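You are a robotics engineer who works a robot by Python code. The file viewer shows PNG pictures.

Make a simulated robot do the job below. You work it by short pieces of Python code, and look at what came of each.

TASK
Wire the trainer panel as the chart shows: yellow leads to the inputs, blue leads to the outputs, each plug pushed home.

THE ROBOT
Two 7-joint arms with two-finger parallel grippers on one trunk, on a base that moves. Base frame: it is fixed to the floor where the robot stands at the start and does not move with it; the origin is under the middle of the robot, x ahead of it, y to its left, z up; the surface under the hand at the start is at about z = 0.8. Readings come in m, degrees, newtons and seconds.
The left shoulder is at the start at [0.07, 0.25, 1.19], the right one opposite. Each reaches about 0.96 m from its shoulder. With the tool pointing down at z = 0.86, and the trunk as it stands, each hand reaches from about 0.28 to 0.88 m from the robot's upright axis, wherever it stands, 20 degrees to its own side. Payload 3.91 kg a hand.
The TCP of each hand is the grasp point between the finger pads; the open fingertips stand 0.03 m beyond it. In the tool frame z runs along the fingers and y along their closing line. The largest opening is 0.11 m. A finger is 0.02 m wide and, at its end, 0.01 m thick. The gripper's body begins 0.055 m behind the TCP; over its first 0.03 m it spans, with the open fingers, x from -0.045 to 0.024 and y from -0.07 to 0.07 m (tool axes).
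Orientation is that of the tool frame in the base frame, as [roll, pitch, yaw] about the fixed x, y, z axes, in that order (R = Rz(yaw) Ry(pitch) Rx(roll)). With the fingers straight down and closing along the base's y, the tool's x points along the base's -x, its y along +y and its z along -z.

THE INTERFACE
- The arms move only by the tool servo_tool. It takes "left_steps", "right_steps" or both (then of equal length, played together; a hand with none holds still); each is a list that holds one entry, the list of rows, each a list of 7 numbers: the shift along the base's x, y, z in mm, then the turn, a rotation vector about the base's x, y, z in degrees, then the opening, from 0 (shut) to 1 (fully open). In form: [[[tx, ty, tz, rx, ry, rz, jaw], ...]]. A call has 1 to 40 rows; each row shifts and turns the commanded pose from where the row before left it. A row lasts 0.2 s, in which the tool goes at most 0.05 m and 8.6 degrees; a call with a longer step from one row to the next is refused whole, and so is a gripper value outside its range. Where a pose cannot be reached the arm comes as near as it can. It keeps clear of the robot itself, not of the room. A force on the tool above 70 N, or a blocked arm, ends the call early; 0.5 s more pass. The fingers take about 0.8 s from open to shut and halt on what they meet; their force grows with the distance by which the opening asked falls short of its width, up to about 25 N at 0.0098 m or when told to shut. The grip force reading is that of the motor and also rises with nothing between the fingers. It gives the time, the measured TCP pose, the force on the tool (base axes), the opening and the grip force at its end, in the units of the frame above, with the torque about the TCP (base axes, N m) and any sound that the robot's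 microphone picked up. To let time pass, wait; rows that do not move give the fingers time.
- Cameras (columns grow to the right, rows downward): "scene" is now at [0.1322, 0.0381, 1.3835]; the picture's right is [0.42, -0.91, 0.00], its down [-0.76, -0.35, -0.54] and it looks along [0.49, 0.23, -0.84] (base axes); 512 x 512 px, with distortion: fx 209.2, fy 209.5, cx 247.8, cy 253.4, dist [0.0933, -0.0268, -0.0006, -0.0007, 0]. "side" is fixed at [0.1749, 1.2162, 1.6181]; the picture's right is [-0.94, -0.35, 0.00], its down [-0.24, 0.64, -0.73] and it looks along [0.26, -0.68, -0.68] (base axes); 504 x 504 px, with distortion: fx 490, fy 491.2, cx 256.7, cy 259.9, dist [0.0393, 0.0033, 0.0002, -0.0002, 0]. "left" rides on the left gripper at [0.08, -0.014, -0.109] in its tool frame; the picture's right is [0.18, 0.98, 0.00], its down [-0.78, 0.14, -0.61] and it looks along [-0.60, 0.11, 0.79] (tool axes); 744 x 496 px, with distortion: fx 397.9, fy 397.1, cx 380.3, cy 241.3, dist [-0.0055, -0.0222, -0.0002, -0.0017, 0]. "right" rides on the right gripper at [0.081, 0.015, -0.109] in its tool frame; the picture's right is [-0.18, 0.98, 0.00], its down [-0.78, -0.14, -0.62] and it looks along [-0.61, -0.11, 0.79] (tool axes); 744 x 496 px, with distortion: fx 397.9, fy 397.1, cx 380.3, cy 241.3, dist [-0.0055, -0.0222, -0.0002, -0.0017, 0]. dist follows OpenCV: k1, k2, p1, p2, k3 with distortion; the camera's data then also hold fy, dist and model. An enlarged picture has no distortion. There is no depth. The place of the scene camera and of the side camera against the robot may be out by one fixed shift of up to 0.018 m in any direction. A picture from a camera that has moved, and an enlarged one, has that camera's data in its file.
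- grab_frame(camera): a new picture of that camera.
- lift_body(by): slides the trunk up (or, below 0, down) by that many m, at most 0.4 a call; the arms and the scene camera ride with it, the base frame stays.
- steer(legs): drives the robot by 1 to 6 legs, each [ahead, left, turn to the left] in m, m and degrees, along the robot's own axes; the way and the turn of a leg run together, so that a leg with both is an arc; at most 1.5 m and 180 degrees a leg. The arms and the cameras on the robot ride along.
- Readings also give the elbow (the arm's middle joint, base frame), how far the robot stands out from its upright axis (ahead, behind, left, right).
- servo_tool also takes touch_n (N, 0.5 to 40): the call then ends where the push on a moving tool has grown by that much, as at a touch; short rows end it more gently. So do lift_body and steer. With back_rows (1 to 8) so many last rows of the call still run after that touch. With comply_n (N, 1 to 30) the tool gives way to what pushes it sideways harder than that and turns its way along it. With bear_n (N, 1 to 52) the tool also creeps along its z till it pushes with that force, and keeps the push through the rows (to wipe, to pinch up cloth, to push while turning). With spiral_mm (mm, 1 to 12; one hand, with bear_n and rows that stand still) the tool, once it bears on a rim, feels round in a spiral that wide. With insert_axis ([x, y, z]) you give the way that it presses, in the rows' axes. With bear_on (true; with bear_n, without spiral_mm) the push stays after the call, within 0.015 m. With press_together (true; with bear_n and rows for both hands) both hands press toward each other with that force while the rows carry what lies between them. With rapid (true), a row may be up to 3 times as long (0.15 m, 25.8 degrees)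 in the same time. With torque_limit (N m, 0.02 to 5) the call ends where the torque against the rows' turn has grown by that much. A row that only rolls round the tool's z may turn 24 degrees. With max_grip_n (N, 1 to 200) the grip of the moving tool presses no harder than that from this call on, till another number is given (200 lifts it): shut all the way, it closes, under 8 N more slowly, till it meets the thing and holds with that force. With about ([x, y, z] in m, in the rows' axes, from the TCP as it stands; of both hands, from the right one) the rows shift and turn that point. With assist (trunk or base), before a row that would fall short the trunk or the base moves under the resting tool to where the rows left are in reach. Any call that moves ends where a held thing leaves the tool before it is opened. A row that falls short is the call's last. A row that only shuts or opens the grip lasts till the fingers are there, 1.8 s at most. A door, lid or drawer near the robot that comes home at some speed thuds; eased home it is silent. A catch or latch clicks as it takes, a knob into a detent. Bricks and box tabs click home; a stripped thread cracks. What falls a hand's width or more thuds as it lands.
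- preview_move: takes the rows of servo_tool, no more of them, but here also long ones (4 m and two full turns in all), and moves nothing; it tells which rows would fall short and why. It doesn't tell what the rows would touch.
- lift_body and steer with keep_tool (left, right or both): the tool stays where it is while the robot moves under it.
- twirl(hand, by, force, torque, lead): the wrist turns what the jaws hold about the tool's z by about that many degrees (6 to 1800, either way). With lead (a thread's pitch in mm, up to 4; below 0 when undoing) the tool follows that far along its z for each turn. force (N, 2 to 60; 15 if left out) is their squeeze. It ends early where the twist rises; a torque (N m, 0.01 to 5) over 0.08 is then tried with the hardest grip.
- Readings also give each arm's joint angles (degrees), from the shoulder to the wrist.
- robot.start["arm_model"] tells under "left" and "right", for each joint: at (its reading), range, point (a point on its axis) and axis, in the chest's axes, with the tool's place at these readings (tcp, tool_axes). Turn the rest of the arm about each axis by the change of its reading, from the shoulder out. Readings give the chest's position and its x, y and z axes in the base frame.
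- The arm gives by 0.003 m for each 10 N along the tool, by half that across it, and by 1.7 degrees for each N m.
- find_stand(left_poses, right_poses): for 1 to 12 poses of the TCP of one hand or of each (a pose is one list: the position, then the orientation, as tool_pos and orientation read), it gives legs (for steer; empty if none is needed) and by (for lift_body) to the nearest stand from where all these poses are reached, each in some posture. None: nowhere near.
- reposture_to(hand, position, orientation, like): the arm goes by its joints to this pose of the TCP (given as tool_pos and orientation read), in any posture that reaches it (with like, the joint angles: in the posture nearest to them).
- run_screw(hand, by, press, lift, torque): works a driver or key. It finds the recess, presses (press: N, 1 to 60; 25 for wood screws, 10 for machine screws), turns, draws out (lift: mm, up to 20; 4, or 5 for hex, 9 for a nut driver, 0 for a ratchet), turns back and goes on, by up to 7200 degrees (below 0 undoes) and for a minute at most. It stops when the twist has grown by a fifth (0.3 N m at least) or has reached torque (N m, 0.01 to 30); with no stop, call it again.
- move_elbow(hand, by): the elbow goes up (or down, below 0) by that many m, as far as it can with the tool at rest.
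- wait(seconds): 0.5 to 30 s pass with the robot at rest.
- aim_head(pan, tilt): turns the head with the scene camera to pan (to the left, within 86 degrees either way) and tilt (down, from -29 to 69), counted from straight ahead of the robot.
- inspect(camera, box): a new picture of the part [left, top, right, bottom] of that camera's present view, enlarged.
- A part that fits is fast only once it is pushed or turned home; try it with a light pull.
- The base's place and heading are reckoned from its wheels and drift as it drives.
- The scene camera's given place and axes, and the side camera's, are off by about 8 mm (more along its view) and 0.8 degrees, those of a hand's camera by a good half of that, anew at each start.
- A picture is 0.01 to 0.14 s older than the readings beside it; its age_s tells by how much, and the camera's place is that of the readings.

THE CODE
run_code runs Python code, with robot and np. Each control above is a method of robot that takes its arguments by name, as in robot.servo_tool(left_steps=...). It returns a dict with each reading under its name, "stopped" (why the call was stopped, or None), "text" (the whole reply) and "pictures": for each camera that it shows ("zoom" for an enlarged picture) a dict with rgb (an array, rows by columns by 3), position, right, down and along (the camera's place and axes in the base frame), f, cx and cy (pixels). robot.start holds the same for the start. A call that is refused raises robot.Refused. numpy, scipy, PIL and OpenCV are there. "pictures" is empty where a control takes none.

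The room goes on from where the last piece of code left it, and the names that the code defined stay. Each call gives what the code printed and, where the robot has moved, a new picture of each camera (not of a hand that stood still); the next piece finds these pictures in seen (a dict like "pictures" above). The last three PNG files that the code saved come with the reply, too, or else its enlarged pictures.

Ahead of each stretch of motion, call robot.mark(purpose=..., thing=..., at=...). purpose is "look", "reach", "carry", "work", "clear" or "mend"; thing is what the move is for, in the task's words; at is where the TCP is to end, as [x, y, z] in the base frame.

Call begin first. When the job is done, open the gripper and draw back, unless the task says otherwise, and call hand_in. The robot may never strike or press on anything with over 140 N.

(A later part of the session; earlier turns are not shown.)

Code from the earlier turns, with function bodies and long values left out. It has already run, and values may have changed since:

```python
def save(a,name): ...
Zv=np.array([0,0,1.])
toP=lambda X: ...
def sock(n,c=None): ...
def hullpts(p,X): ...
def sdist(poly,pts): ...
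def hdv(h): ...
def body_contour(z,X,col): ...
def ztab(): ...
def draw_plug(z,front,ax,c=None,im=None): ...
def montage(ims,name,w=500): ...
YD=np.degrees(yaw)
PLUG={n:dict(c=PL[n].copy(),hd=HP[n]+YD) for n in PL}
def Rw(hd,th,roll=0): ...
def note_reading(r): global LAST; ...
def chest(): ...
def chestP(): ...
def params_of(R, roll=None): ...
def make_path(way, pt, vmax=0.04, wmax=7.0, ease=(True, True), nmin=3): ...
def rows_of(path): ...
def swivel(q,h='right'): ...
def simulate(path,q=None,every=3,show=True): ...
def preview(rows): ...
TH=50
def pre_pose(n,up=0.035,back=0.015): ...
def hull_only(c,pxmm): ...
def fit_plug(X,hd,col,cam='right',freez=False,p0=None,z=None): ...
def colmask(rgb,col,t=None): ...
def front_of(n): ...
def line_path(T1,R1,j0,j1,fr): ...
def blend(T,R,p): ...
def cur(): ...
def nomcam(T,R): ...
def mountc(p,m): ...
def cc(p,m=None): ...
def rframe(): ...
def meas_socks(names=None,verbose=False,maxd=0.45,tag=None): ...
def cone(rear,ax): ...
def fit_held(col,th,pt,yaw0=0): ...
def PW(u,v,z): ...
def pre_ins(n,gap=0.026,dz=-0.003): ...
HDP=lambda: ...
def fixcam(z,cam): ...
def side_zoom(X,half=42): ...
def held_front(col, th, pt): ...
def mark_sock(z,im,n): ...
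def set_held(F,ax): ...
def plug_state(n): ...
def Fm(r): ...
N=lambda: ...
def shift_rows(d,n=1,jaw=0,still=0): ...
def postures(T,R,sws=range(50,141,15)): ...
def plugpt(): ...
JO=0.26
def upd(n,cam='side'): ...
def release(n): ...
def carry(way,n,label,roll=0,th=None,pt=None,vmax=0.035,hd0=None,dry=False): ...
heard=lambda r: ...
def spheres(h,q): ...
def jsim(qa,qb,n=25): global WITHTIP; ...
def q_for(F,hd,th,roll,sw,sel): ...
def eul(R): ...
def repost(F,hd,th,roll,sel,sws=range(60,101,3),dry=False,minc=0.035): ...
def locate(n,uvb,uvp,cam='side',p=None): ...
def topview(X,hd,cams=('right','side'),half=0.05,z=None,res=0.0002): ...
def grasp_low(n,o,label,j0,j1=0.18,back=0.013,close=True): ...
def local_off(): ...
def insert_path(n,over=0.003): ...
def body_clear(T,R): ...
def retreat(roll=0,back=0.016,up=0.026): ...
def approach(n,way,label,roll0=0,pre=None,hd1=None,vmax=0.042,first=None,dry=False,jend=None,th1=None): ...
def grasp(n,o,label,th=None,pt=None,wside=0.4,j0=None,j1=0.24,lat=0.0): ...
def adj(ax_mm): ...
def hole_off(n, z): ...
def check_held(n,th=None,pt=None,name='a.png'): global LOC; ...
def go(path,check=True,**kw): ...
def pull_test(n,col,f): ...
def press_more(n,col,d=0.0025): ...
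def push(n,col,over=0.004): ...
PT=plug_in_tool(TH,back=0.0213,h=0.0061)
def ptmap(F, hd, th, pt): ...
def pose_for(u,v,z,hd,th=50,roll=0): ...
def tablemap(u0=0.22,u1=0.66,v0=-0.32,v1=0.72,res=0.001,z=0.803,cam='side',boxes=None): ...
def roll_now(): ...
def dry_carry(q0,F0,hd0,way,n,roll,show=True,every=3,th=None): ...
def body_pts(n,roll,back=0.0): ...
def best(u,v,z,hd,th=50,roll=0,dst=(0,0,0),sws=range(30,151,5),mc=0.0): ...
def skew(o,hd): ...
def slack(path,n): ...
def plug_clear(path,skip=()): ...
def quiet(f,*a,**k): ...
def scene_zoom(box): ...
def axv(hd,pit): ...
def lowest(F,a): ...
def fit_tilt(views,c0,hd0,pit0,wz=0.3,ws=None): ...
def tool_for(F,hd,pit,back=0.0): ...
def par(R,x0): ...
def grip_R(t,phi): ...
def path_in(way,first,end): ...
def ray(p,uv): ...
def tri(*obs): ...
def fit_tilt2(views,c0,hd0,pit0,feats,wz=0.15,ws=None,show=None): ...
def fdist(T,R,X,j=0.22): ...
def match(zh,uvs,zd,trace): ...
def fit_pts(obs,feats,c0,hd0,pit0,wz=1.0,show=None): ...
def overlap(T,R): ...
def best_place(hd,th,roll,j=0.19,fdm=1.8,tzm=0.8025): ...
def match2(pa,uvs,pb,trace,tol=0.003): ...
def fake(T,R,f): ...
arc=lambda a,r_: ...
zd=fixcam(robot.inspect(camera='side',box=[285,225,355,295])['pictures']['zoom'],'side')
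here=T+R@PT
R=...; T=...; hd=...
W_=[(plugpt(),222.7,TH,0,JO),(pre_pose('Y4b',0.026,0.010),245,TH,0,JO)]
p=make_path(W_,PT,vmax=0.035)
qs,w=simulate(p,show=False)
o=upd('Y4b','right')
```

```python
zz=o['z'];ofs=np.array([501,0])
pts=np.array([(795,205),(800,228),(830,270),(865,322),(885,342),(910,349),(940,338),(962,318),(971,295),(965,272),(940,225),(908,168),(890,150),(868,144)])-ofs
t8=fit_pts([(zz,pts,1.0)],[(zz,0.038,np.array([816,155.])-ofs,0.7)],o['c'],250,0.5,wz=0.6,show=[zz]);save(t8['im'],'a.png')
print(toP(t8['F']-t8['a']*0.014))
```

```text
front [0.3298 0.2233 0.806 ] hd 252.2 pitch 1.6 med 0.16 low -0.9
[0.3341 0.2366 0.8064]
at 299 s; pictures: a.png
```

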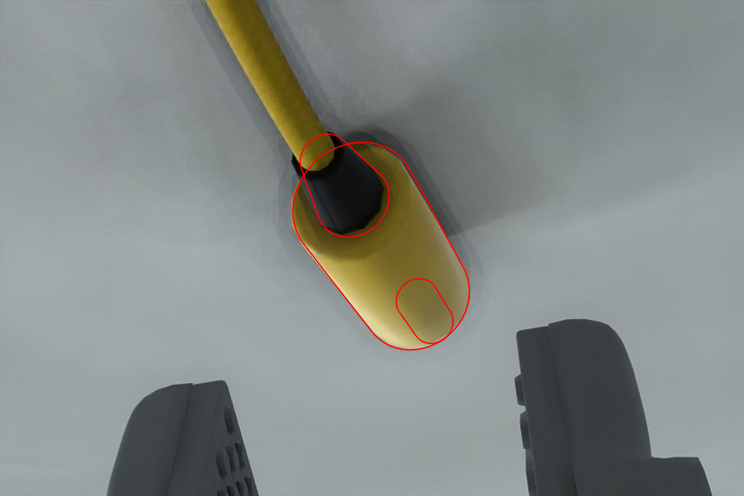

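```python
oo=dict(c=PW(0.3342,0.2372,0.8069),hd=252+YD);o2=skew(oo,245);PLUG['Y4b']=dict(o2)
r=grasp('Y4b',o2,'other plug of the IN 3 lead')
for w5,w6,roll in [((0.578,0.56,1.03,34,32),(0.603,0.635,1.005,15,46),52),((0.58,0.56,1.035,40,28),(0.603,0.635,1.01,18,44),50),((0.575,0.56,1.03,42,26),(0.60,0.635,1.01,22,42),52)]:
    wayC=[(0.338,0.235,0.865,228),(0.374,0.29,0.92,178),(0.45,0.345,0.975,115),(0.545,0.44,1.025,62,12),w5,w6]
    p=quiet(carry,wayC,'ENTRY','x',roll=roll,hd0=245,dry=True);qs,w=simulate(p,show=False);print(w,len(p),plug_clear(p),slack(p,'IN3').max())
p=carry(wayC,'ENTRY','x',roll=roll,hd0=245,dry=True)
```

```text
rows 7 t 301.0 stop None err [-0.5 -0.3  1.3] 0.25 F [-0.8  0.6  1. ] w 0.0127 25.0 q [  81   42 -122  130   84  -98 -142] sw75 {'chart': 53, 'panel': 97, 'hpanel': 213, 'table': 44, 'me': 160} []
in tool [0.3973 0.3811 0.1038]
front up -0.40 score 42
{'chart': 34, 'panel': 42, 'hpanel': 48, 'table': 42, 'me': 153, 'err': 0} 41 {'FEED': 52, 'SLOW': 20, 'GRIP': 78} 0.382
{'chart': 35, 'panel': 42, 'hpanel': 38, 'table': 42, 'me': 152, 'err': 0} 41 {'FEED': 53, 'SLOW': 26, 'GRIP': 77} 0.382
{'chart': 36, 'panel': 42, 'hpanel': 41, 'table': 42, 'me': 153, 'err': 0} 41 {'FEED': 52, 'SLOW': 25, 'GRIP': 77} 0.382
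0 [0.341 0.255 0.831] [  81   41 -122  129   85  -98 -142] sw75 e0.000 {'chart': 54, 'panel': 96, 'hpanel': 209, 'table': 42, 'me': 164}
3 [0.357 0.258 0.882] [  86   46 -116  129   97  -99 -137] sw77 e0.000 {'chart': 67, 'panel': 120, 'hpanel': 164, 'table': 93, 'me': 170}
6 [0.379 0.269 0.914] [  89   51 -112  124  109  -96 -128] sw78 e0.000 {'chart': 112, 'panel': 93, 'hpanel': 114, 'table': 125, 'me': 201}
9 [0.397 0.283 0.933] [  90   55 -109  121  117  -91 -117] sw79 e0.000 {'chart': 127, 'panel': 59, 'hpanel': 83, 'table': 144, 'me': 218}
12 [0.415 0.292 0.952] [  92   60 -107  120  122  -84 -105] sw80 e0.000 {'chart': 143, 'panel': 43, 'hpanel': 66, 'table': 163, 'me': 226}
15 [0.434 0.297 0.97 ] [  93   66 -106  120  125  -76  -92] sw81 e0.000 {'chart': 164, 'panel': 45, 'hpanel': 62, 'table': 181, 'me': 234}
18 [0.453 0.306 0.988] [  95   70 -106  123  125  -66  -77] sw82 e0.000 {'chart': 178, 'panel': 61, 'hpanel': 75, 'table': 199, 'me': 240}
21 [0.473 0.324 1.007] [  98   72 -106  126  120  -55  -55] sw83 e0.000 {'chart': 167, 'panel': 85, 'hpanel': 76, 'table': 218, 'me': 243}
24 [0.503 0.351 1.028] [ 102   69 -107  127  111  -47  -27] sw83 e0.000 {'chart': 146, 'panel': 100, 'hpanel': 62, 'table': 241, 'me': 239}
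27 [0.53  0.394 1.046] [ 106   62 -109  127   98  -41    8] sw81 e0.000 {'chart': 126, 'panel': 109, 'hpanel': 49, 'table': 259, 'me': 228}
30 [0.548 0.483 1.051] [ 106   48 -109  123   81  -36   49] sw77 e0.000 {'chart': 85, 'panel': 107, 'hpanel': 44, 'table': 265, 'me': 203}
33 [0.566 0.569 1.044] [  98   36 -103  118   61  -36   87] sw79 e0.000 {'chart': 52, 'panel': 93, 'hpanel': 41, 'table': 250, 'me': 183}
36 [0.578 0.618 1.021] [ 84  30 -94 115  36 -46 117] sw89 e0.000 {'chart': 38, 'panel': 71, 'hpanel': 46, 'table': 213, 'me': 170}
39 [0.588 0.639 1.   ] [ 75  24 -89 113  19 -59 134] sw97 e0.000 {'chart': 40, 'panel': 55, 'hpanel': 54, 'table': 185, 'me': 154}
40 [0.589 0.64  0.998] [ 74  23 -89 113  18 -61 135] sw98 e0.000 {'chart': 41, 'panel': 55, 'hpanel': 55, 'table': 182, 'me': 153}
{'chart': 36, 'panel': 42, 'hpanel': 41, 'table': 42, 'me': 153, 'err': 0} 41
at 301 s; pictures: scene, right, side, 874_zoom.png
```

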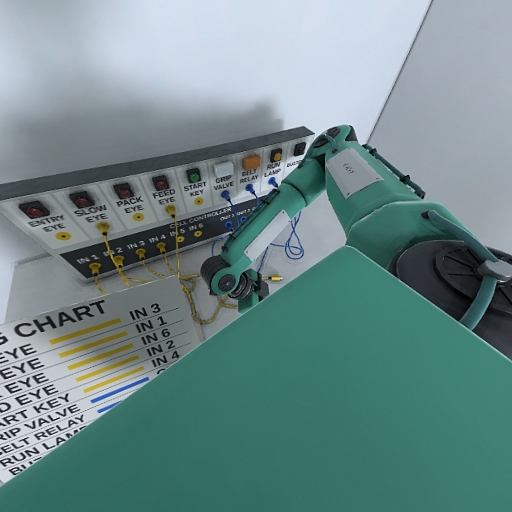

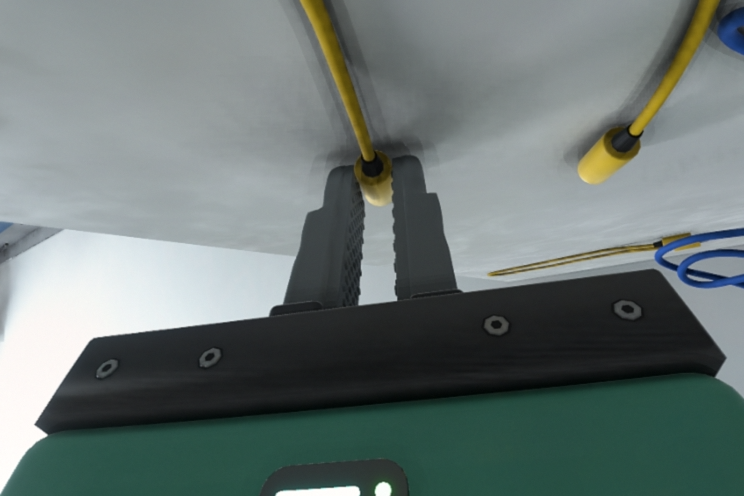

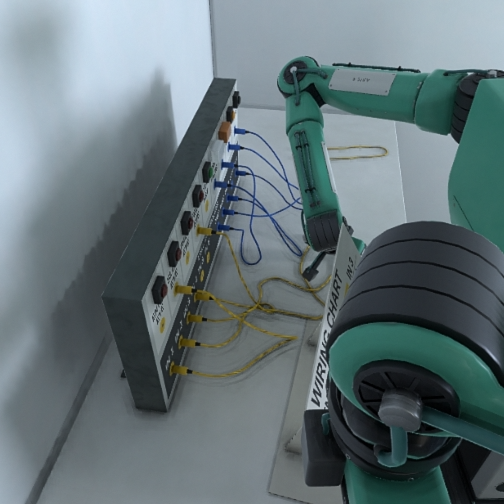

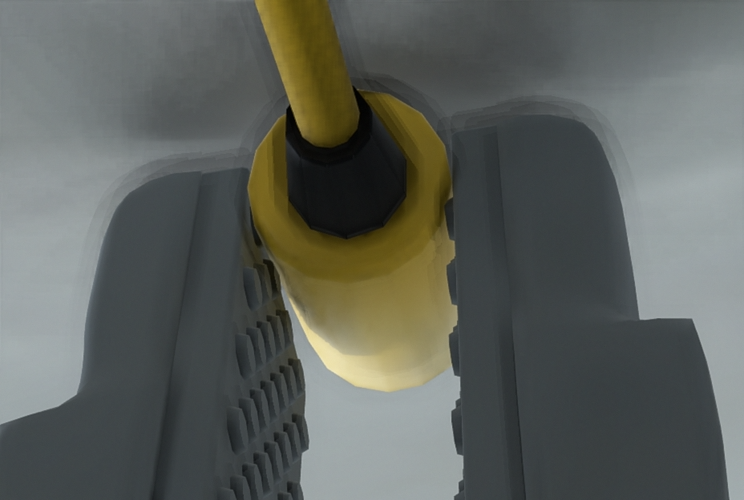

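```python
wayC=[(0.338,0.235,0.865,228),(0.372,0.29,0.92,178),(0.447,0.345,0.975,115),(0.545,0.44,1.025,62,12),(0.578,0.56,1.03,42,26),(0.604,0.635,1.008,23,43)]
p=quiet(carry,wayC,'ENTRY','x',roll=54,hd0=245,dry=True);qs,w=simulate(p,show=False);pcz=plug_clear(p);print(w,pcz)
assert w['chart']>35 and min(pcz.values())>15
r=carry(wayC,'ENTRY','yellow plug to ENTRY EYE',roll=54,hd0=245)
check_held('ENTRY')
```

```text
{'chart': 40, 'panel': 44, 'hpanel': 36, 'table': 42, 'me': 152, 'err': 0} {'FEED': 52, 'SLOW': 24, 'GRIP': 79}
{'chart': 40, 'panel': 44, 'hpanel': 36, 'table': 42, 'me': 152, 'err': 0} 41
rows 40 t 309.4 stop None err [-0.2  0.6 -0.1] 0.39 F [ 0.3 -0.7 -0.1] w 0.0131 25.1 q [ 71  24 -86 114  15 -60 134] sw102 {'chart': 37, 'panel': 63, 'hpanel': 59, 'table': 181, 'me': 152} []
sockets []
front up -0.70 (at grasp -0.40) score 113
plug (array([-26.111 ,   3.5317,  -2.0669]), array([1.    , 0.0053, 0.0059]))
hole [ 0.  -1.  -0.8] 0.78 0.61
at 309 s; pictures: scene, right, side, a.png
```

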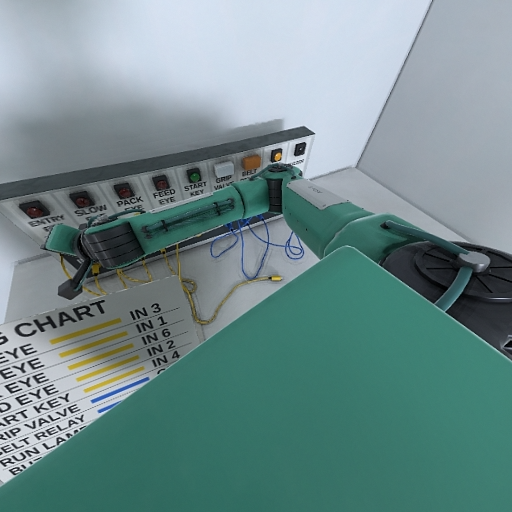

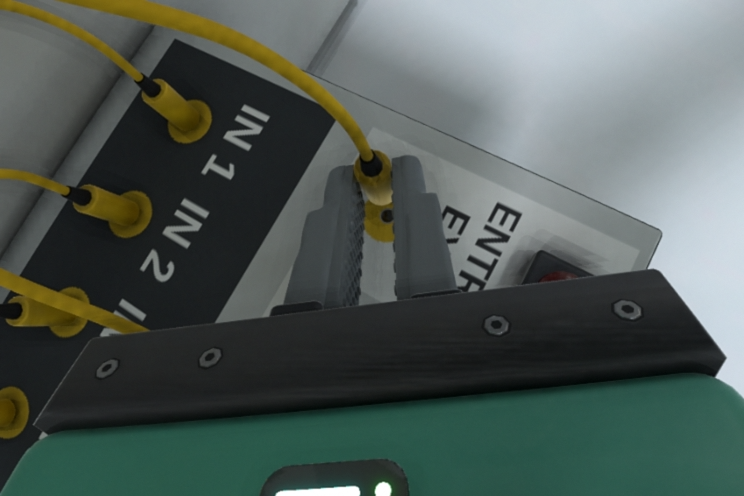

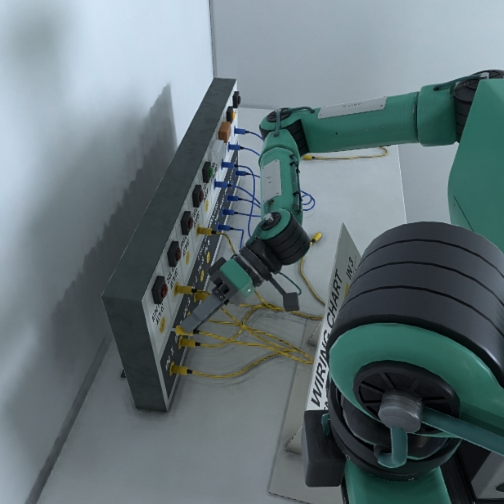

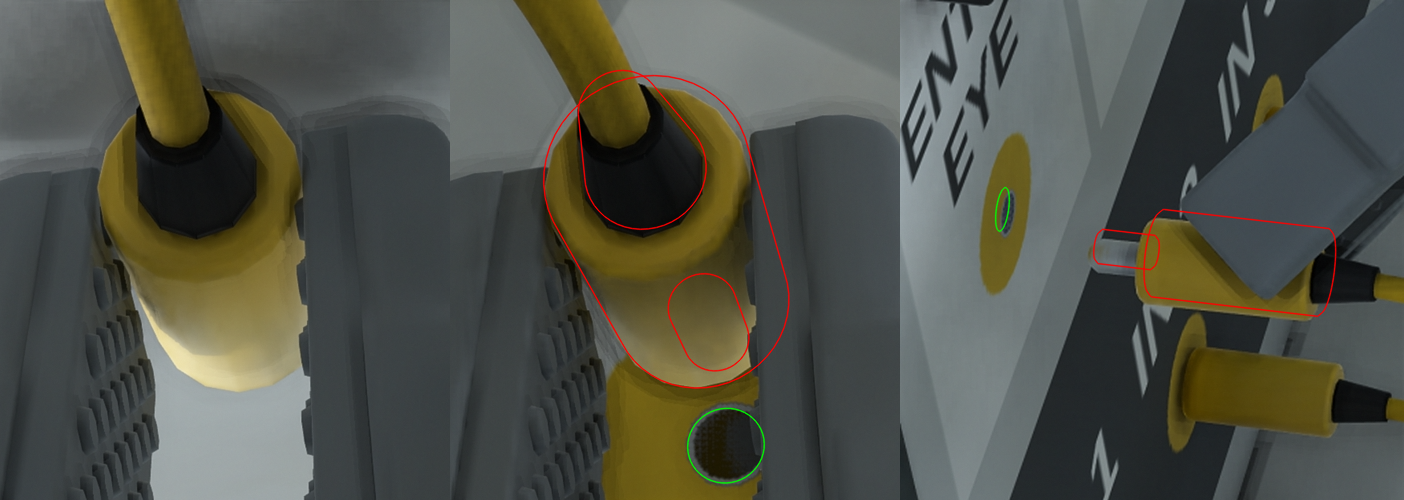

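```python
adj(1.2)
ok=push('ENTRY','yellow')
print(ok)
if ok: release('ENTRY')
m=tablemap();save(m,'a.png')
```

```text
rows 12 t 312.3 stop None err [-4.5  0.   1.4] 0.57 F [-8.9 -1.7 -0.4] w 0.0131 24.6 q [ 72  25 -86 111  19 -56 132] sw101 {'chart': 60, 'panel': 62, 'hpanel': 32, 'table': 184, 'me': 155} ['heard: snap']
pushed [-0.7  0.2  0.3] [-8.9 -1.7 -0.4]
pull 5.6 mm [1.4 1.6 2.6] [-0.7 -0.  -0. ] []
pull more [3.7 0.9 1.9] [-0.6 -0.1  0.1] []
True
open 0.0286 315.8 []
at 316 s; pictures: scene, right, side, a.png
```

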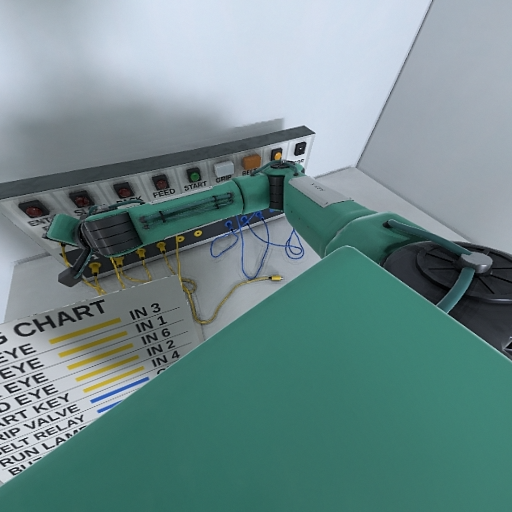

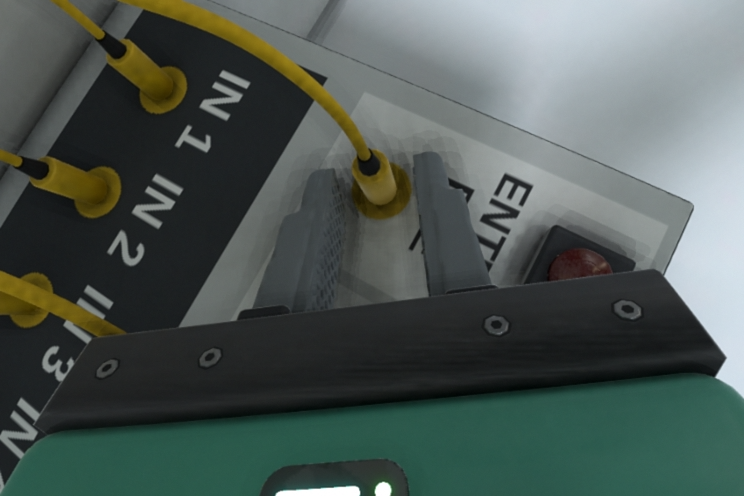

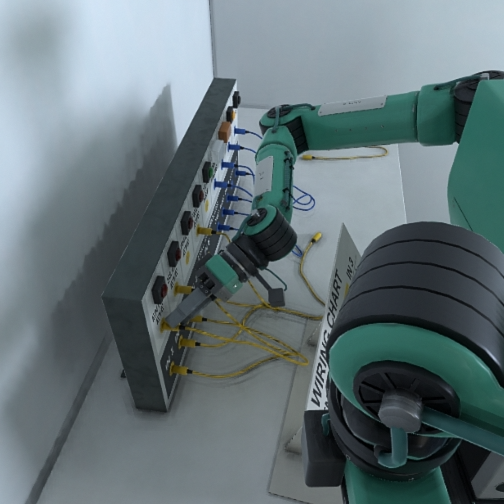

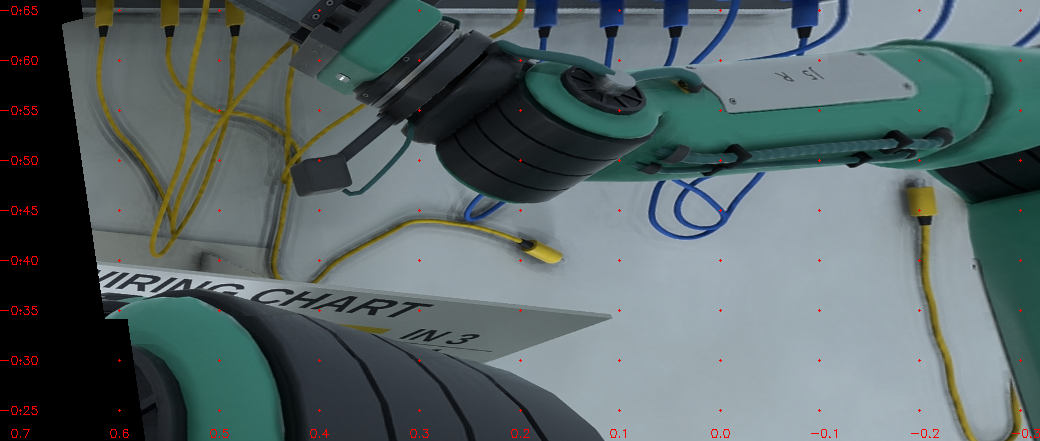

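```python
o=upd('Y5a','side');PLUG['Y5a']=dict(c=o['c'],hd=o['hd']);save(o['im'],'a.png')
wayA=[(0.605,0.615,1.022,22,42),(0.58,0.53,1.038,42,24),(0.555,0.37,1.04,48,6),(0.53,0.12,1.02,40),(0.47,-0.12,0.94,18)]
kw=dict(roll0=54,first=(retreat(54,0.010,0.028),5,TH,52,JO))
p=approach('Y5a',wayA,'x',dry=True,**kw);qs,w=simulate(p,show=False);print(plug_clear(p,skip=('ENTRY',)))
hd5=o['hd']-YD
wayC=[(0.465,-0.185,0.87,hd5+8),(0.44,-0.04,0.94,45),(0.465,0.17,0.965,55),(0.55,0.32,0.935,28,8)]
qs2,pc=dry_carry(qs[-1],front_of('Y5a'),hd5,wayC,'IN6',12,every=2);print(plug_clear(pc))
```

```text
Y5a side [ 0.4583 -0.1946  0.8069] 9.3 med 0.17 moved [-3.1  1.6  0. ] -7.7
0 [0.613 0.636 1.   ] [ 71  25 -85 110  18 -57 132] sw101 e0.000 {'chart': 62, 'panel': 61, 'hpanel': 32, 'table': 181, 'me': 154}
3 [0.593 0.6   1.029] [ 80  33 -89 116  33 -48 118] sw94 e0.000 {'chart': 49, 'panel': 69, 'hpanel': 37, 'table': 217, 'me': 175}
6 [0.575 0.568 1.047] [ 93  38 -98 118  57 -39  91] sw84 e0.000 {'chart': 57, 'panel': 89, 'hpanel': 36, 'table': 248, 'me': 186}
9 [0.559 0.486 1.06 ] [ 105   48 -106  123   76  -38   59] sw78 e0.000 {'chart': 79, 'panel': 112, 'hpanel': 41, 'table': 274, 'me': 203}
12 [0.538 0.364 1.063] [ 112   66 -111  133   78  -45   38] sw81 e0.000 {'chart': 136, 'panel': 148, 'hpanel': 68, 'table': 276, 'me': 234}
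15 [0.524 0.242 1.059] [ 116   88 -113  136   85  -51   15] sw90 e0.000 {'chart': 215, 'panel': 168, 'hpanel': 86, 'table': 271, 'me': 256}
18 [0.509 0.12  1.046] [ 117  107 -111  132   91  -58   -5] sw98 e0.000 {'chart': 315, 'panel': 185, 'hpanel': 105, 'table': 257, 'me': 250}
21 [0.478 0.003 1.023] [ 116  121 -108  126   94  -63  -19] sw103 e0.000 {'chart': 353, 'panel': 217, 'hpanel': 145, 'table': 234, 'me': 230}
24 [ 0.445 -0.107  0.978] [ 115  130 -109  117   93  -61  -26] sw103 e0.000 {'chart': 356, 'panel': 274, 'hpanel': 216, 'table': 189, 'me': 211}
27 [ 0.428 -0.185  0.892] [ 118  134 -118  105   90  -53  -32] sw100 e0.000 {'chart': 353, 'panel': 318, 'hpanel': 269, 'table': 104, 'me': 202}
29 [ 0.426 -0.2    0.863] [ 120  134 -122  101   89  -50  -34] sw99 e0.000 {'chart': 351, 'panel': 327, 'hpanel': 275, 'table': 75, 'me': 202}
{'chart': 47, 'panel': 61, 'hpanel': 32, 'table': 75, 'me': 154, 'err': 0} 30
{'FEED': 54, 'BELT': 67, 'LAMP': 74, 'SLOW': 14, 'GRIP': 67}
0 [ 0.44  -0.198  0.83 ] [ 123  132 -128   98   88  -46  -35] sw98 e0.000 {'chart': 349, 'panel': 318, 'hpanel': 261, 'table': 42, 'me': 205}
2 [ 0.437 -0.197  0.866] [ 121  132 -123  100   92  -52  -38] sw99 e0.000 {'chart': 351, 'panel': 319, 'hpanel': 267, 'table': 78, 'me': 206}
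4 [ 0.426 -0.176  0.92 ] [ 118  132 -114  102  100  -62  -48] sw102 e0.000 {'chart': 353, 'panel': 322, 'hpanel': 269, 'table': 132, 'me': 208}
6 [ 0.417 -0.117  0.949] [ 117  132 -112  109  104  -69  -52] sw103 e0.000 {'chart': 354, 'panel': 299, 'hpanel': 245, 'table': 160, 'me': 207}
8 [ 0.418 -0.052  0.966] [ 116  131 -112  118  105  -70  -51] sw103 e0.000 {'chart': 355, 'panel': 267, 'hpanel': 207, 'table': 177, 'me': 210}
10 [0.425 0.014 0.977] [ 116  128 -113  125  103  -67  -45] sw102 e0.000 {'chart': 354, 'panel': 237, 'hpanel': 180, 'table': 189, 'me': 216}
12 [0.435 0.081 0.985] [ 117  122 -117  132   99  -63  -36] sw100 e0.000 {'chart': 353, 'panel': 218, 'hpanel': 166, 'table': 196, 'me': 227}
14 [0.447 0.147 0.988] [ 118  114 -121  137   93  -56  -23] sw97 e0.000 {'chart': 291, 'panel': 205, 'hpanel': 152, 'table': 200, 'me': 241}
16 [0.469 0.211 0.983] [ 118  101 -128  141   78  -47    3] sw90 e0.000 {'chart': 226, 'panel': 188, 'hpanel': 135, 'table': 195, 'me': 250}
18 [0.499 0.269 0.971] [ 117   82 -134  141   55  -41   45] sw79 e0.000 {'chart': 171, 'panel': 168, 'hpanel': 115, 'table': 184, 'me': 228}
20 [0.53  0.31  0.952] [ 108   68 -129  138   37  -46   81] sw73 e0.000 {'chart': 143, 'panel': 149, 'hpanel': 100, 'table': 165, 'me': 208}
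22 [0.562 0.338 0.917] [  98   57 -124  132   28  -55  102] sw72 e0.000 {'chart': 125, 'panel': 130, 'hpanel': 84, 'table': 130, 'me': 222}
24 [0.585 0.348 0.885] [  92   51 -122  127   25  -61  113] sw72 e0.000 {'chart': 113, 'panel': 114, 'hpanel': 82, 'table': 99, 'me': 212}
25 [0.588 0.348 0.88 ] [  91   51 -121  126   25  -62  115] sw72 e0.000 {'chart': 113, 'panel': 112, 'hpanel': 79, 'table': 94, 'me': 211}
{'chart': 113, 'panel': 112, 'hpanel': 79, 'table': 42, 'me': 205, 'err': 0} 26
{'FEED': 23, 'GRIP': 27, 'OUT1': 68}
at 316 s; pictures: a.png
```

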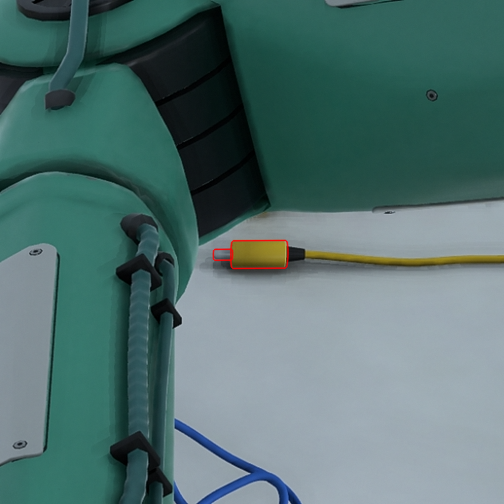

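```python
T,R=cur();print('now',plug_clear([(T,R,0)],skip=('ENTRY',)))
for w1,w2 in [((0.60,0.625,1.03,20,42),(0.578,0.54,1.045,42,24)),((0.60,0.63,1.035,24,40),(0.576,0.54,1.048,44,20)),((0.598,0.63,1.03,22,40),(0.574,0.54,1.045,44,20))]:
    wayA=[w1,w2,(0.555,0.37,1.04,48,6),(0.53,0.12,1.02,40),(0.47,-0.12,0.94,18)]
    p=quiet(approach,'Y5a',wayA,'x',dry=True,**kw);qs,w=simulate(p,show=False);print(w,plug_clear(p,skip=('ENTRY',)))
for roll in (0,8,15,22,30):
    R=Rw(0,TH,roll);print('IN6',roll,plug_clear([(sock('IN6')-R@PT,R,0)]))
for roll in (15,22,30,38):
    R=Rw(0,TH,roll);print('PACK',roll,plug_clear([(sock('PACK')-R@PT,R,0)]),best(0.6215,0.492,0.985,0,50,roll,sws=[90]))
```

```text
now {'SLOW': 14}
{'chart': 40, 'panel': 61, 'hpanel': 32, 'table': 75, 'me': 154, 'err': 0} {'FEED': 56, 'BELT': 67, 'LAMP': 73, 'SLOW': 14, 'GRIP': 65}
{'chart': 45, 'panel': 61, 'hpanel': 32, 'table': 75, 'me': 154, 'err': 0} {'FEED': 59, 'BELT': 67, 'LAMP': 74, 'SLOW': 14, 'GRIP': 65}
{'chart': 40, 'panel': 61, 'hpanel': 32, 'table': 75, 'me': 154, 'err': 0} {'FEED': 59, 'BELT': 67, 'LAMP': 74, 'SLOW': 14, 'GRIP': 65}
IN6 0 {'FEED': 9, 'GRIP': 33, 'IN4': 78, 'OUT1': 72}
IN6 8 {'FEED': 7, 'GRIP': 24, 'OUT1': 62}
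IN6 15 {'FEED': 14, 'GRIP': 26, 'OUT1': 52}
IN6 22 {'FEED': 23, 'GRIP': 33, 'OUT1': 42}
IN6 30 {'FEED': 36, 'OUT2': 70, 'GRIP': 39, 'OUT1': 30}
PACK 15 {'FEED': 46, 'SLOW': 49}  + sw90..90 mid ([86, 35, -93, 123, 43, -82, 107], 47) | - sw90..90 mid ([86, 35, -93, 123, -137, 82, -73], 47) |
PACK 22 {'FEED': 38, 'SLOW': 50}  + sw90..90 mid ([85, 39, -93, 124, 40, -75, 111], 48) | - sw90..90 mid ([85, 39, -93, 124, -140, 75, -69], 48) |
PACK 30 {'FEED': 30, 'SLOW': 51}  + sw90..90 mid ([84, 42, -93, 126, 36, -68, 116], 49) | - sw90..90 mid ([84, 42, -93, 126, -144, 68, -64], 49) |
PACK 38 {'FEED': 23, 'SLOW': 53}  + sw90..90 mid ([82, 45, -94, 127, 31, -61, 122], 50) | - sw90..90 mid ([82, 45, -94, 127, -149, 61, -58], 50) |
at 316 s; pictures: none, as the robot has not moved
```

```python
wayA=[(0.605,0.617,1.025,22,42),(0.58,0.53,1.04,42,24),(0.555,0.37,1.04,48,6),(0.53,0.12,1.02,40),(0.47,-0.12,0.94,18)]
r=approach('Y5a',wayA,'yellow plug for IN 6',**kw)
o=upd('Y5a','right')
save(np.hstack([topview(o['c'],o['hd'],cams=('right',))[:496],o['im'][:496]]),'a.png')
m=tablemap();save(m,'b.png')
```

```text
{'chart': 47, 'panel': 61, 'hpanel': 32, 'table': 75, 'me': 154, 'err': 0} 30
rows 29 t 322.6 stop None err [-0.6  1.   2.2] 0.44 F [-0.4  0.1  0.5] w 0.0286 0.0 q [ 116  132 -121  102   91  -48  -33] sw96 {'chart': 357, 'panel': 329, 'hpanel': 277, 'table': 78, 'me': 205} []
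Y5a right [ 0.4552 -0.1953  0.8069] 5.7 med 0.61 moved [-3.1 -0.7  0. ] -3.5
at 323 s; pictures: scene, right, side, a.png, b.png
```

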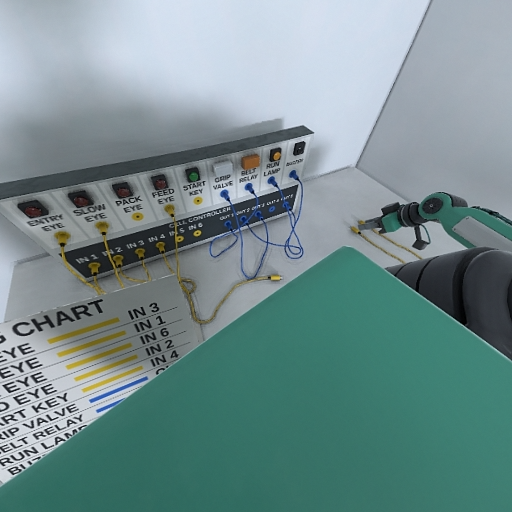

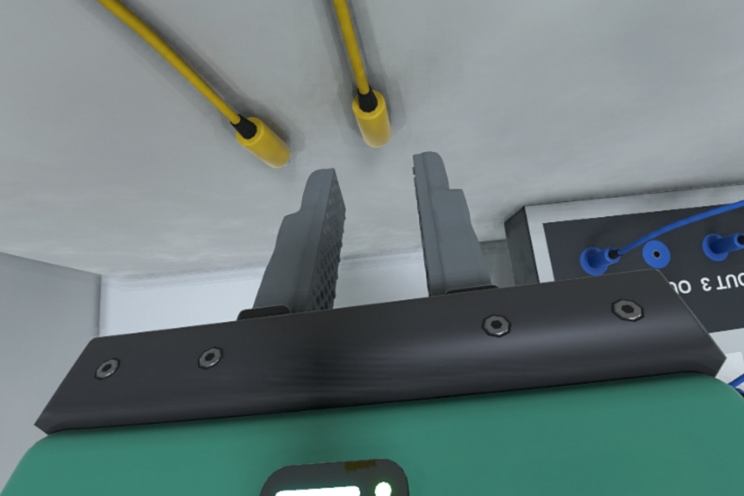

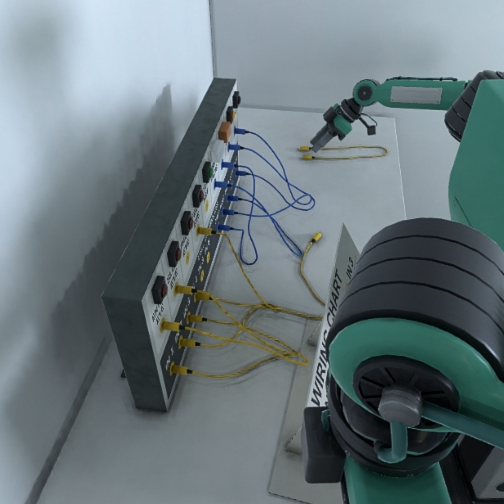

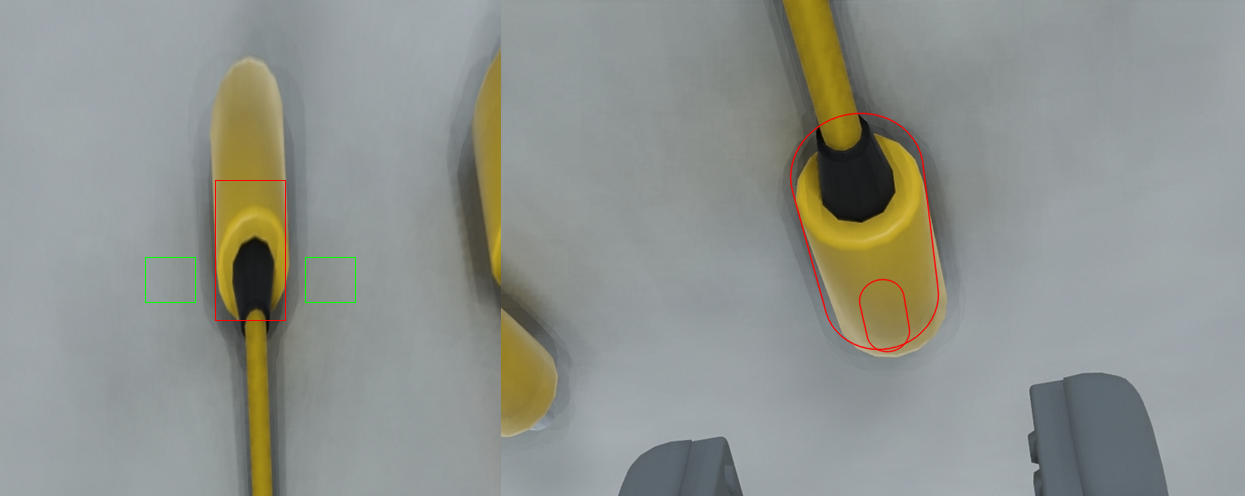

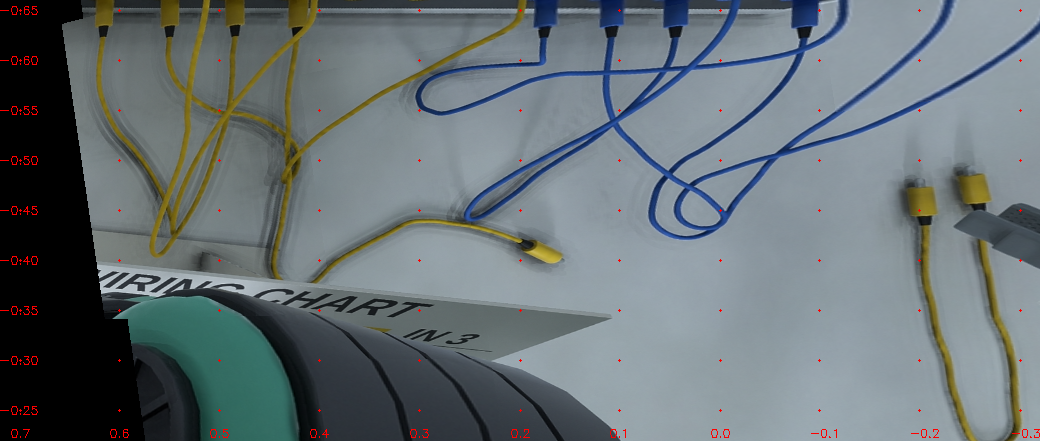

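```python
zz=o['z'];ofs=np.array([501,0])
pts=np.array([(805,162),(797,188),(799,212),(815,262),(838,330),(858,351),(888,357),(918,350),(938,332),(946,305),(938,255),(923,180),(912,153),(893,138)])-ofs
t8=fit_pts([(zz,pts,1.0)],[(zz,0.038,np.array([843,139.])-ofs,0.5)],o['c'],8,0.5,wz=0.8,show=[zz]);save(t8['im'],'a.png')
print(toP(t8['F']-t8['a']*0.014))
```

```text
front [ 0.4719 -0.1927  0.8068] hd 7.6 pitch 1.1 med 0.09 low -0.1
[ 0.458  -0.1945  0.8071]
at 323 s; pictures: a.png
```

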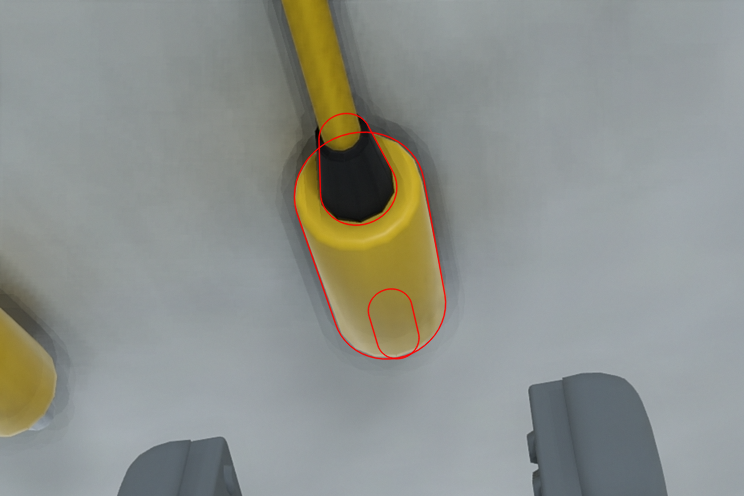

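```python
oo=dict(c=PW(0.4581,-0.1945,0.8069),hd=8+YD);PLUG['Y5a']=dict(oo)
r=grasp('Y5a',oo,'yellow plug for IN 6')
wayC=[(0.462,-0.185,0.87,16),(0.42,-0.04,0.935,52),(0.435,0.17,0.95,68),(0.53,0.31,0.935,38,14)]
p=carry(wayC,'IN6','x',roll=28,dry=True);print(plug_clear(p))
```

```text
rows 7 t 324.5 stop None err [ 0.3 -0.8 -1.1] 0.32 F [ 0.5 -1.2  2.8] w 0.0125 25.4 q [ 120  131 -128   99   89  -43  -32] sw95 {'chart': 354, 'panel': 321, 'hpanel': 263, 'table': 41, 'me': 207} []
in tool [-0.5368  0.5825 -0.7819]
front up 1.60 score 45
0 [ 0.439 -0.198  0.829] [ 120  131 -129   99   88  -43  -32] sw94 e0.000 {'chart': 354, 'panel': 318, 'hpanel': 260, 'table': 40, 'me': 208}
3 [ 0.429 -0.193  0.898] [ 116  131 -117  101   97  -54  -42] sw98 e0.000 {'chart': 357, 'panel': 326, 'hpanel': 275, 'table': 109, 'me': 208}
6 [ 0.407 -0.135  0.941] [ 114  132 -111  107  106  -68  -57] sw101 e0.000 {'chart': 359, 'panel': 317, 'hpanel': 262, 'table': 152, 'me': 207}
9 [ 0.401 -0.037  0.962] [ 114  130 -112  118  109  -72  -60] sw101 e0.000 {'chart': 359, 'panel': 267, 'hpanel': 209, 'table': 173, 'me': 211}
12 [0.411 0.067 0.971] [ 114  124 -117  129  107  -68  -53] sw99 e0.000 {'chart': 357, 'panel': 220, 'hpanel': 178, 'table': 182, 'me': 225}
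15 [0.431 0.169 0.973] [ 116  110 -124  137   99  -55  -34] sw93 e0.000 {'chart': 280, 'panel': 195, 'hpanel': 156, 'table': 184, 'me': 246}
18 [0.479 0.252 0.965] [ 115   89 -132  138   78  -38   12] sw82 e0.000 {'chart': 196, 'panel': 161, 'hpanel': 121, 'table': 178, 'me': 247}
21 [0.524 0.302 0.949] [ 107   74 -130  135   49  -33   66] sw74 e0.000 {'chart': 164, 'panel': 137, 'hpanel': 100, 'table': 163, 'me': 223}
24 [0.566 0.335 0.907] [  90   64 -118  129   25  -42  105] sw75 e0.000 {'chart': 151, 'panel': 120, 'hpanel': 83, 'table': 121, 'me': 231}
27 [0.588 0.343 0.878] [  82   59 -113  125   16  -48  121] sw77 e0.000 {'chart': 150, 'panel': 114, 'hpanel': 79, 'table': 89, 'me': 224}
{'chart': 148, 'panel': 114, 'hpanel': 79, 'table': 40, 'me': 207, 'err': 0} 28
{'FEED': 37, 'OUT2': 76, 'BELT': 68, 'GRIP': 29, 'OUT1': 44}
at 325 s; pictures: scene, right, side, 916_zoom.png
```

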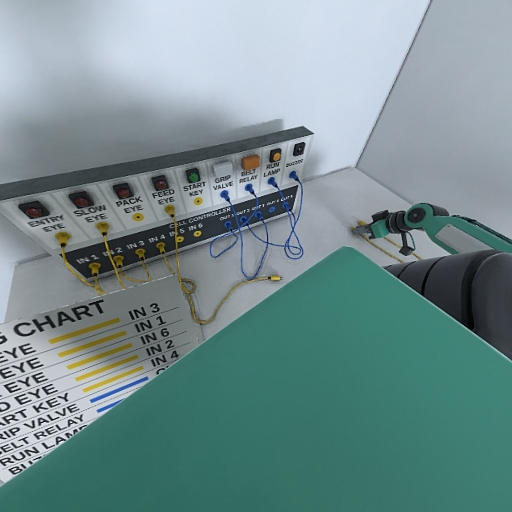

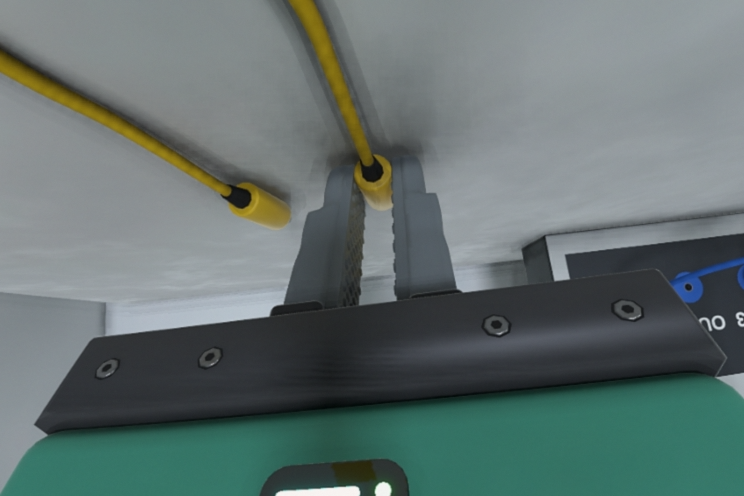

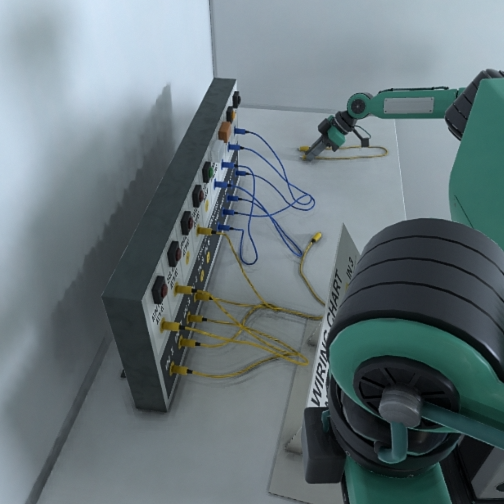

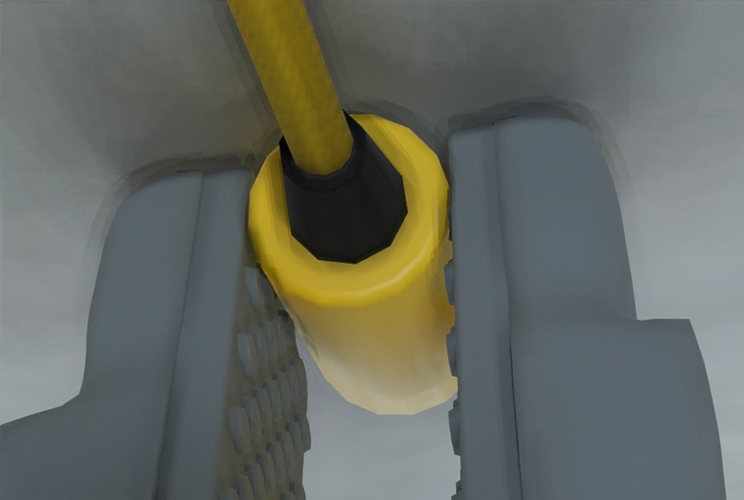

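```python
r=carry(wayC,'IN6','yellow plug to IN 6',roll=28)
check_held('IN6')
```

```text
{'chart': 148, 'panel': 114, 'hpanel': 79, 'table': 40, 'me': 207, 'err': 0} 28
rows 27 t 330.8 stop None err [-0.5 -0.5 -0.7] 0.26 F [0.8 0.1 0.1] w 0.0124 25.1 q [  78   60 -108  126   16  -49  118] sw79 {'chart': 148, 'panel': 119, 'hpanel': 83, 'table': 90, 'me': 226} []
sockets [('IN5', [-1.2, 0.3])]
local [-0.   -1.11  0.27]
front up 1.35 (at grasp 1.60) score 99
plug (array([-26.2861,   0.6451,  -1.6712]), array([1.    , 0.0013, 0.0052]))
hole [ 0.   -1.    0.15] 0.71 0.36
at 331 s; pictures: scene, right, side, a.png
```

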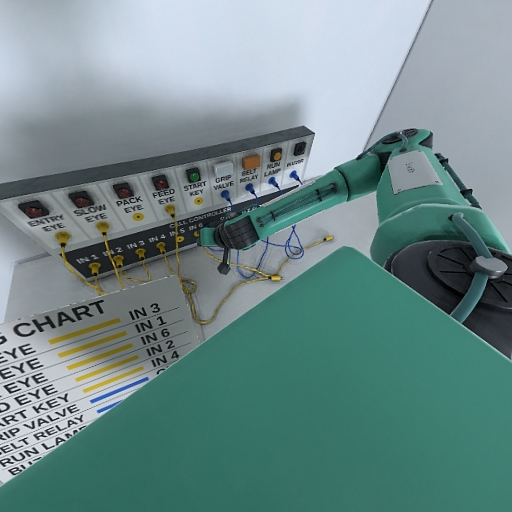

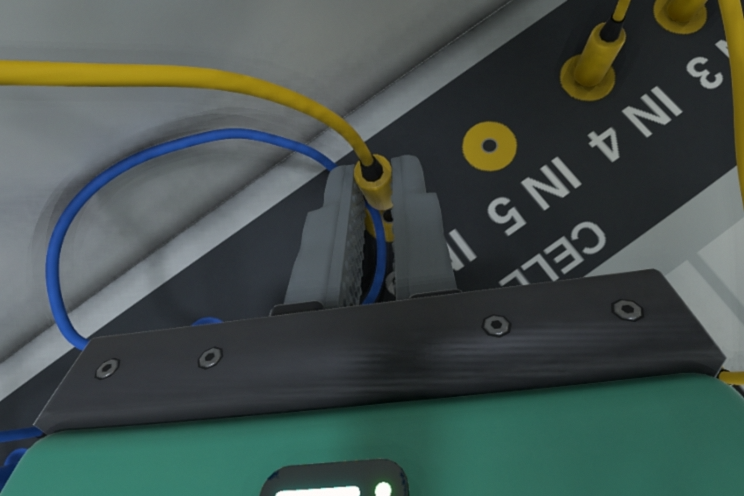

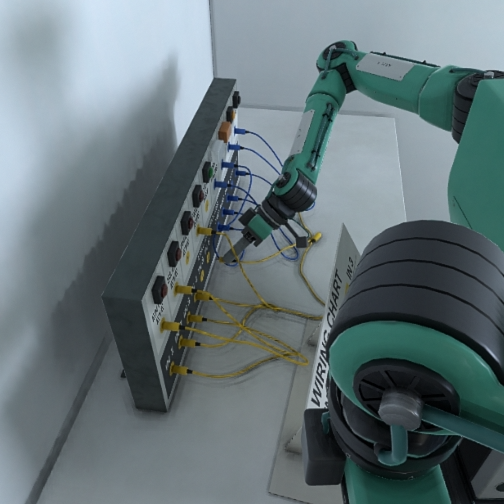

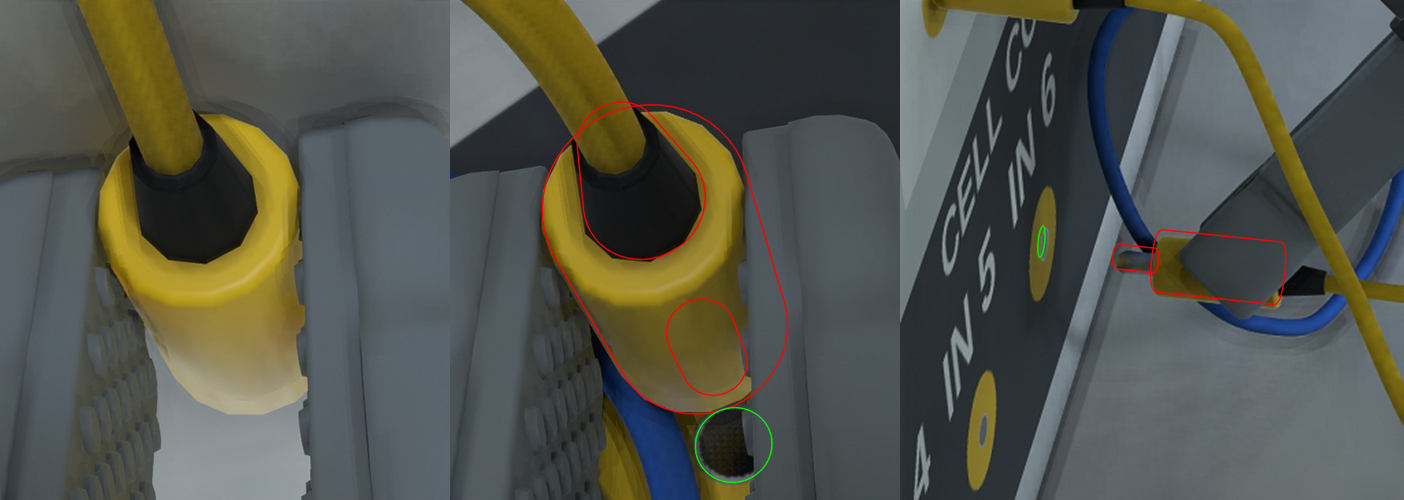

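```python
zh=cc(robot.inspect(camera='right',box=[240,110,510,310])['pictures']['zoom'])
zd=fixcam(robot.inspect(camera='side',box=[195,222,260,287])['pictures']['zoom'],'side')
save(zh['rgb'],'a.png');save(zd['rgb'],'b.png');print(zh['rgb'].shape)
zs=scene_zoom([175,205,245,275]);save(zs['rgb'],'c.png')
```

```text
(500, 744, 3)
at 331 s; pictures: a.png, b.png, c.png
```

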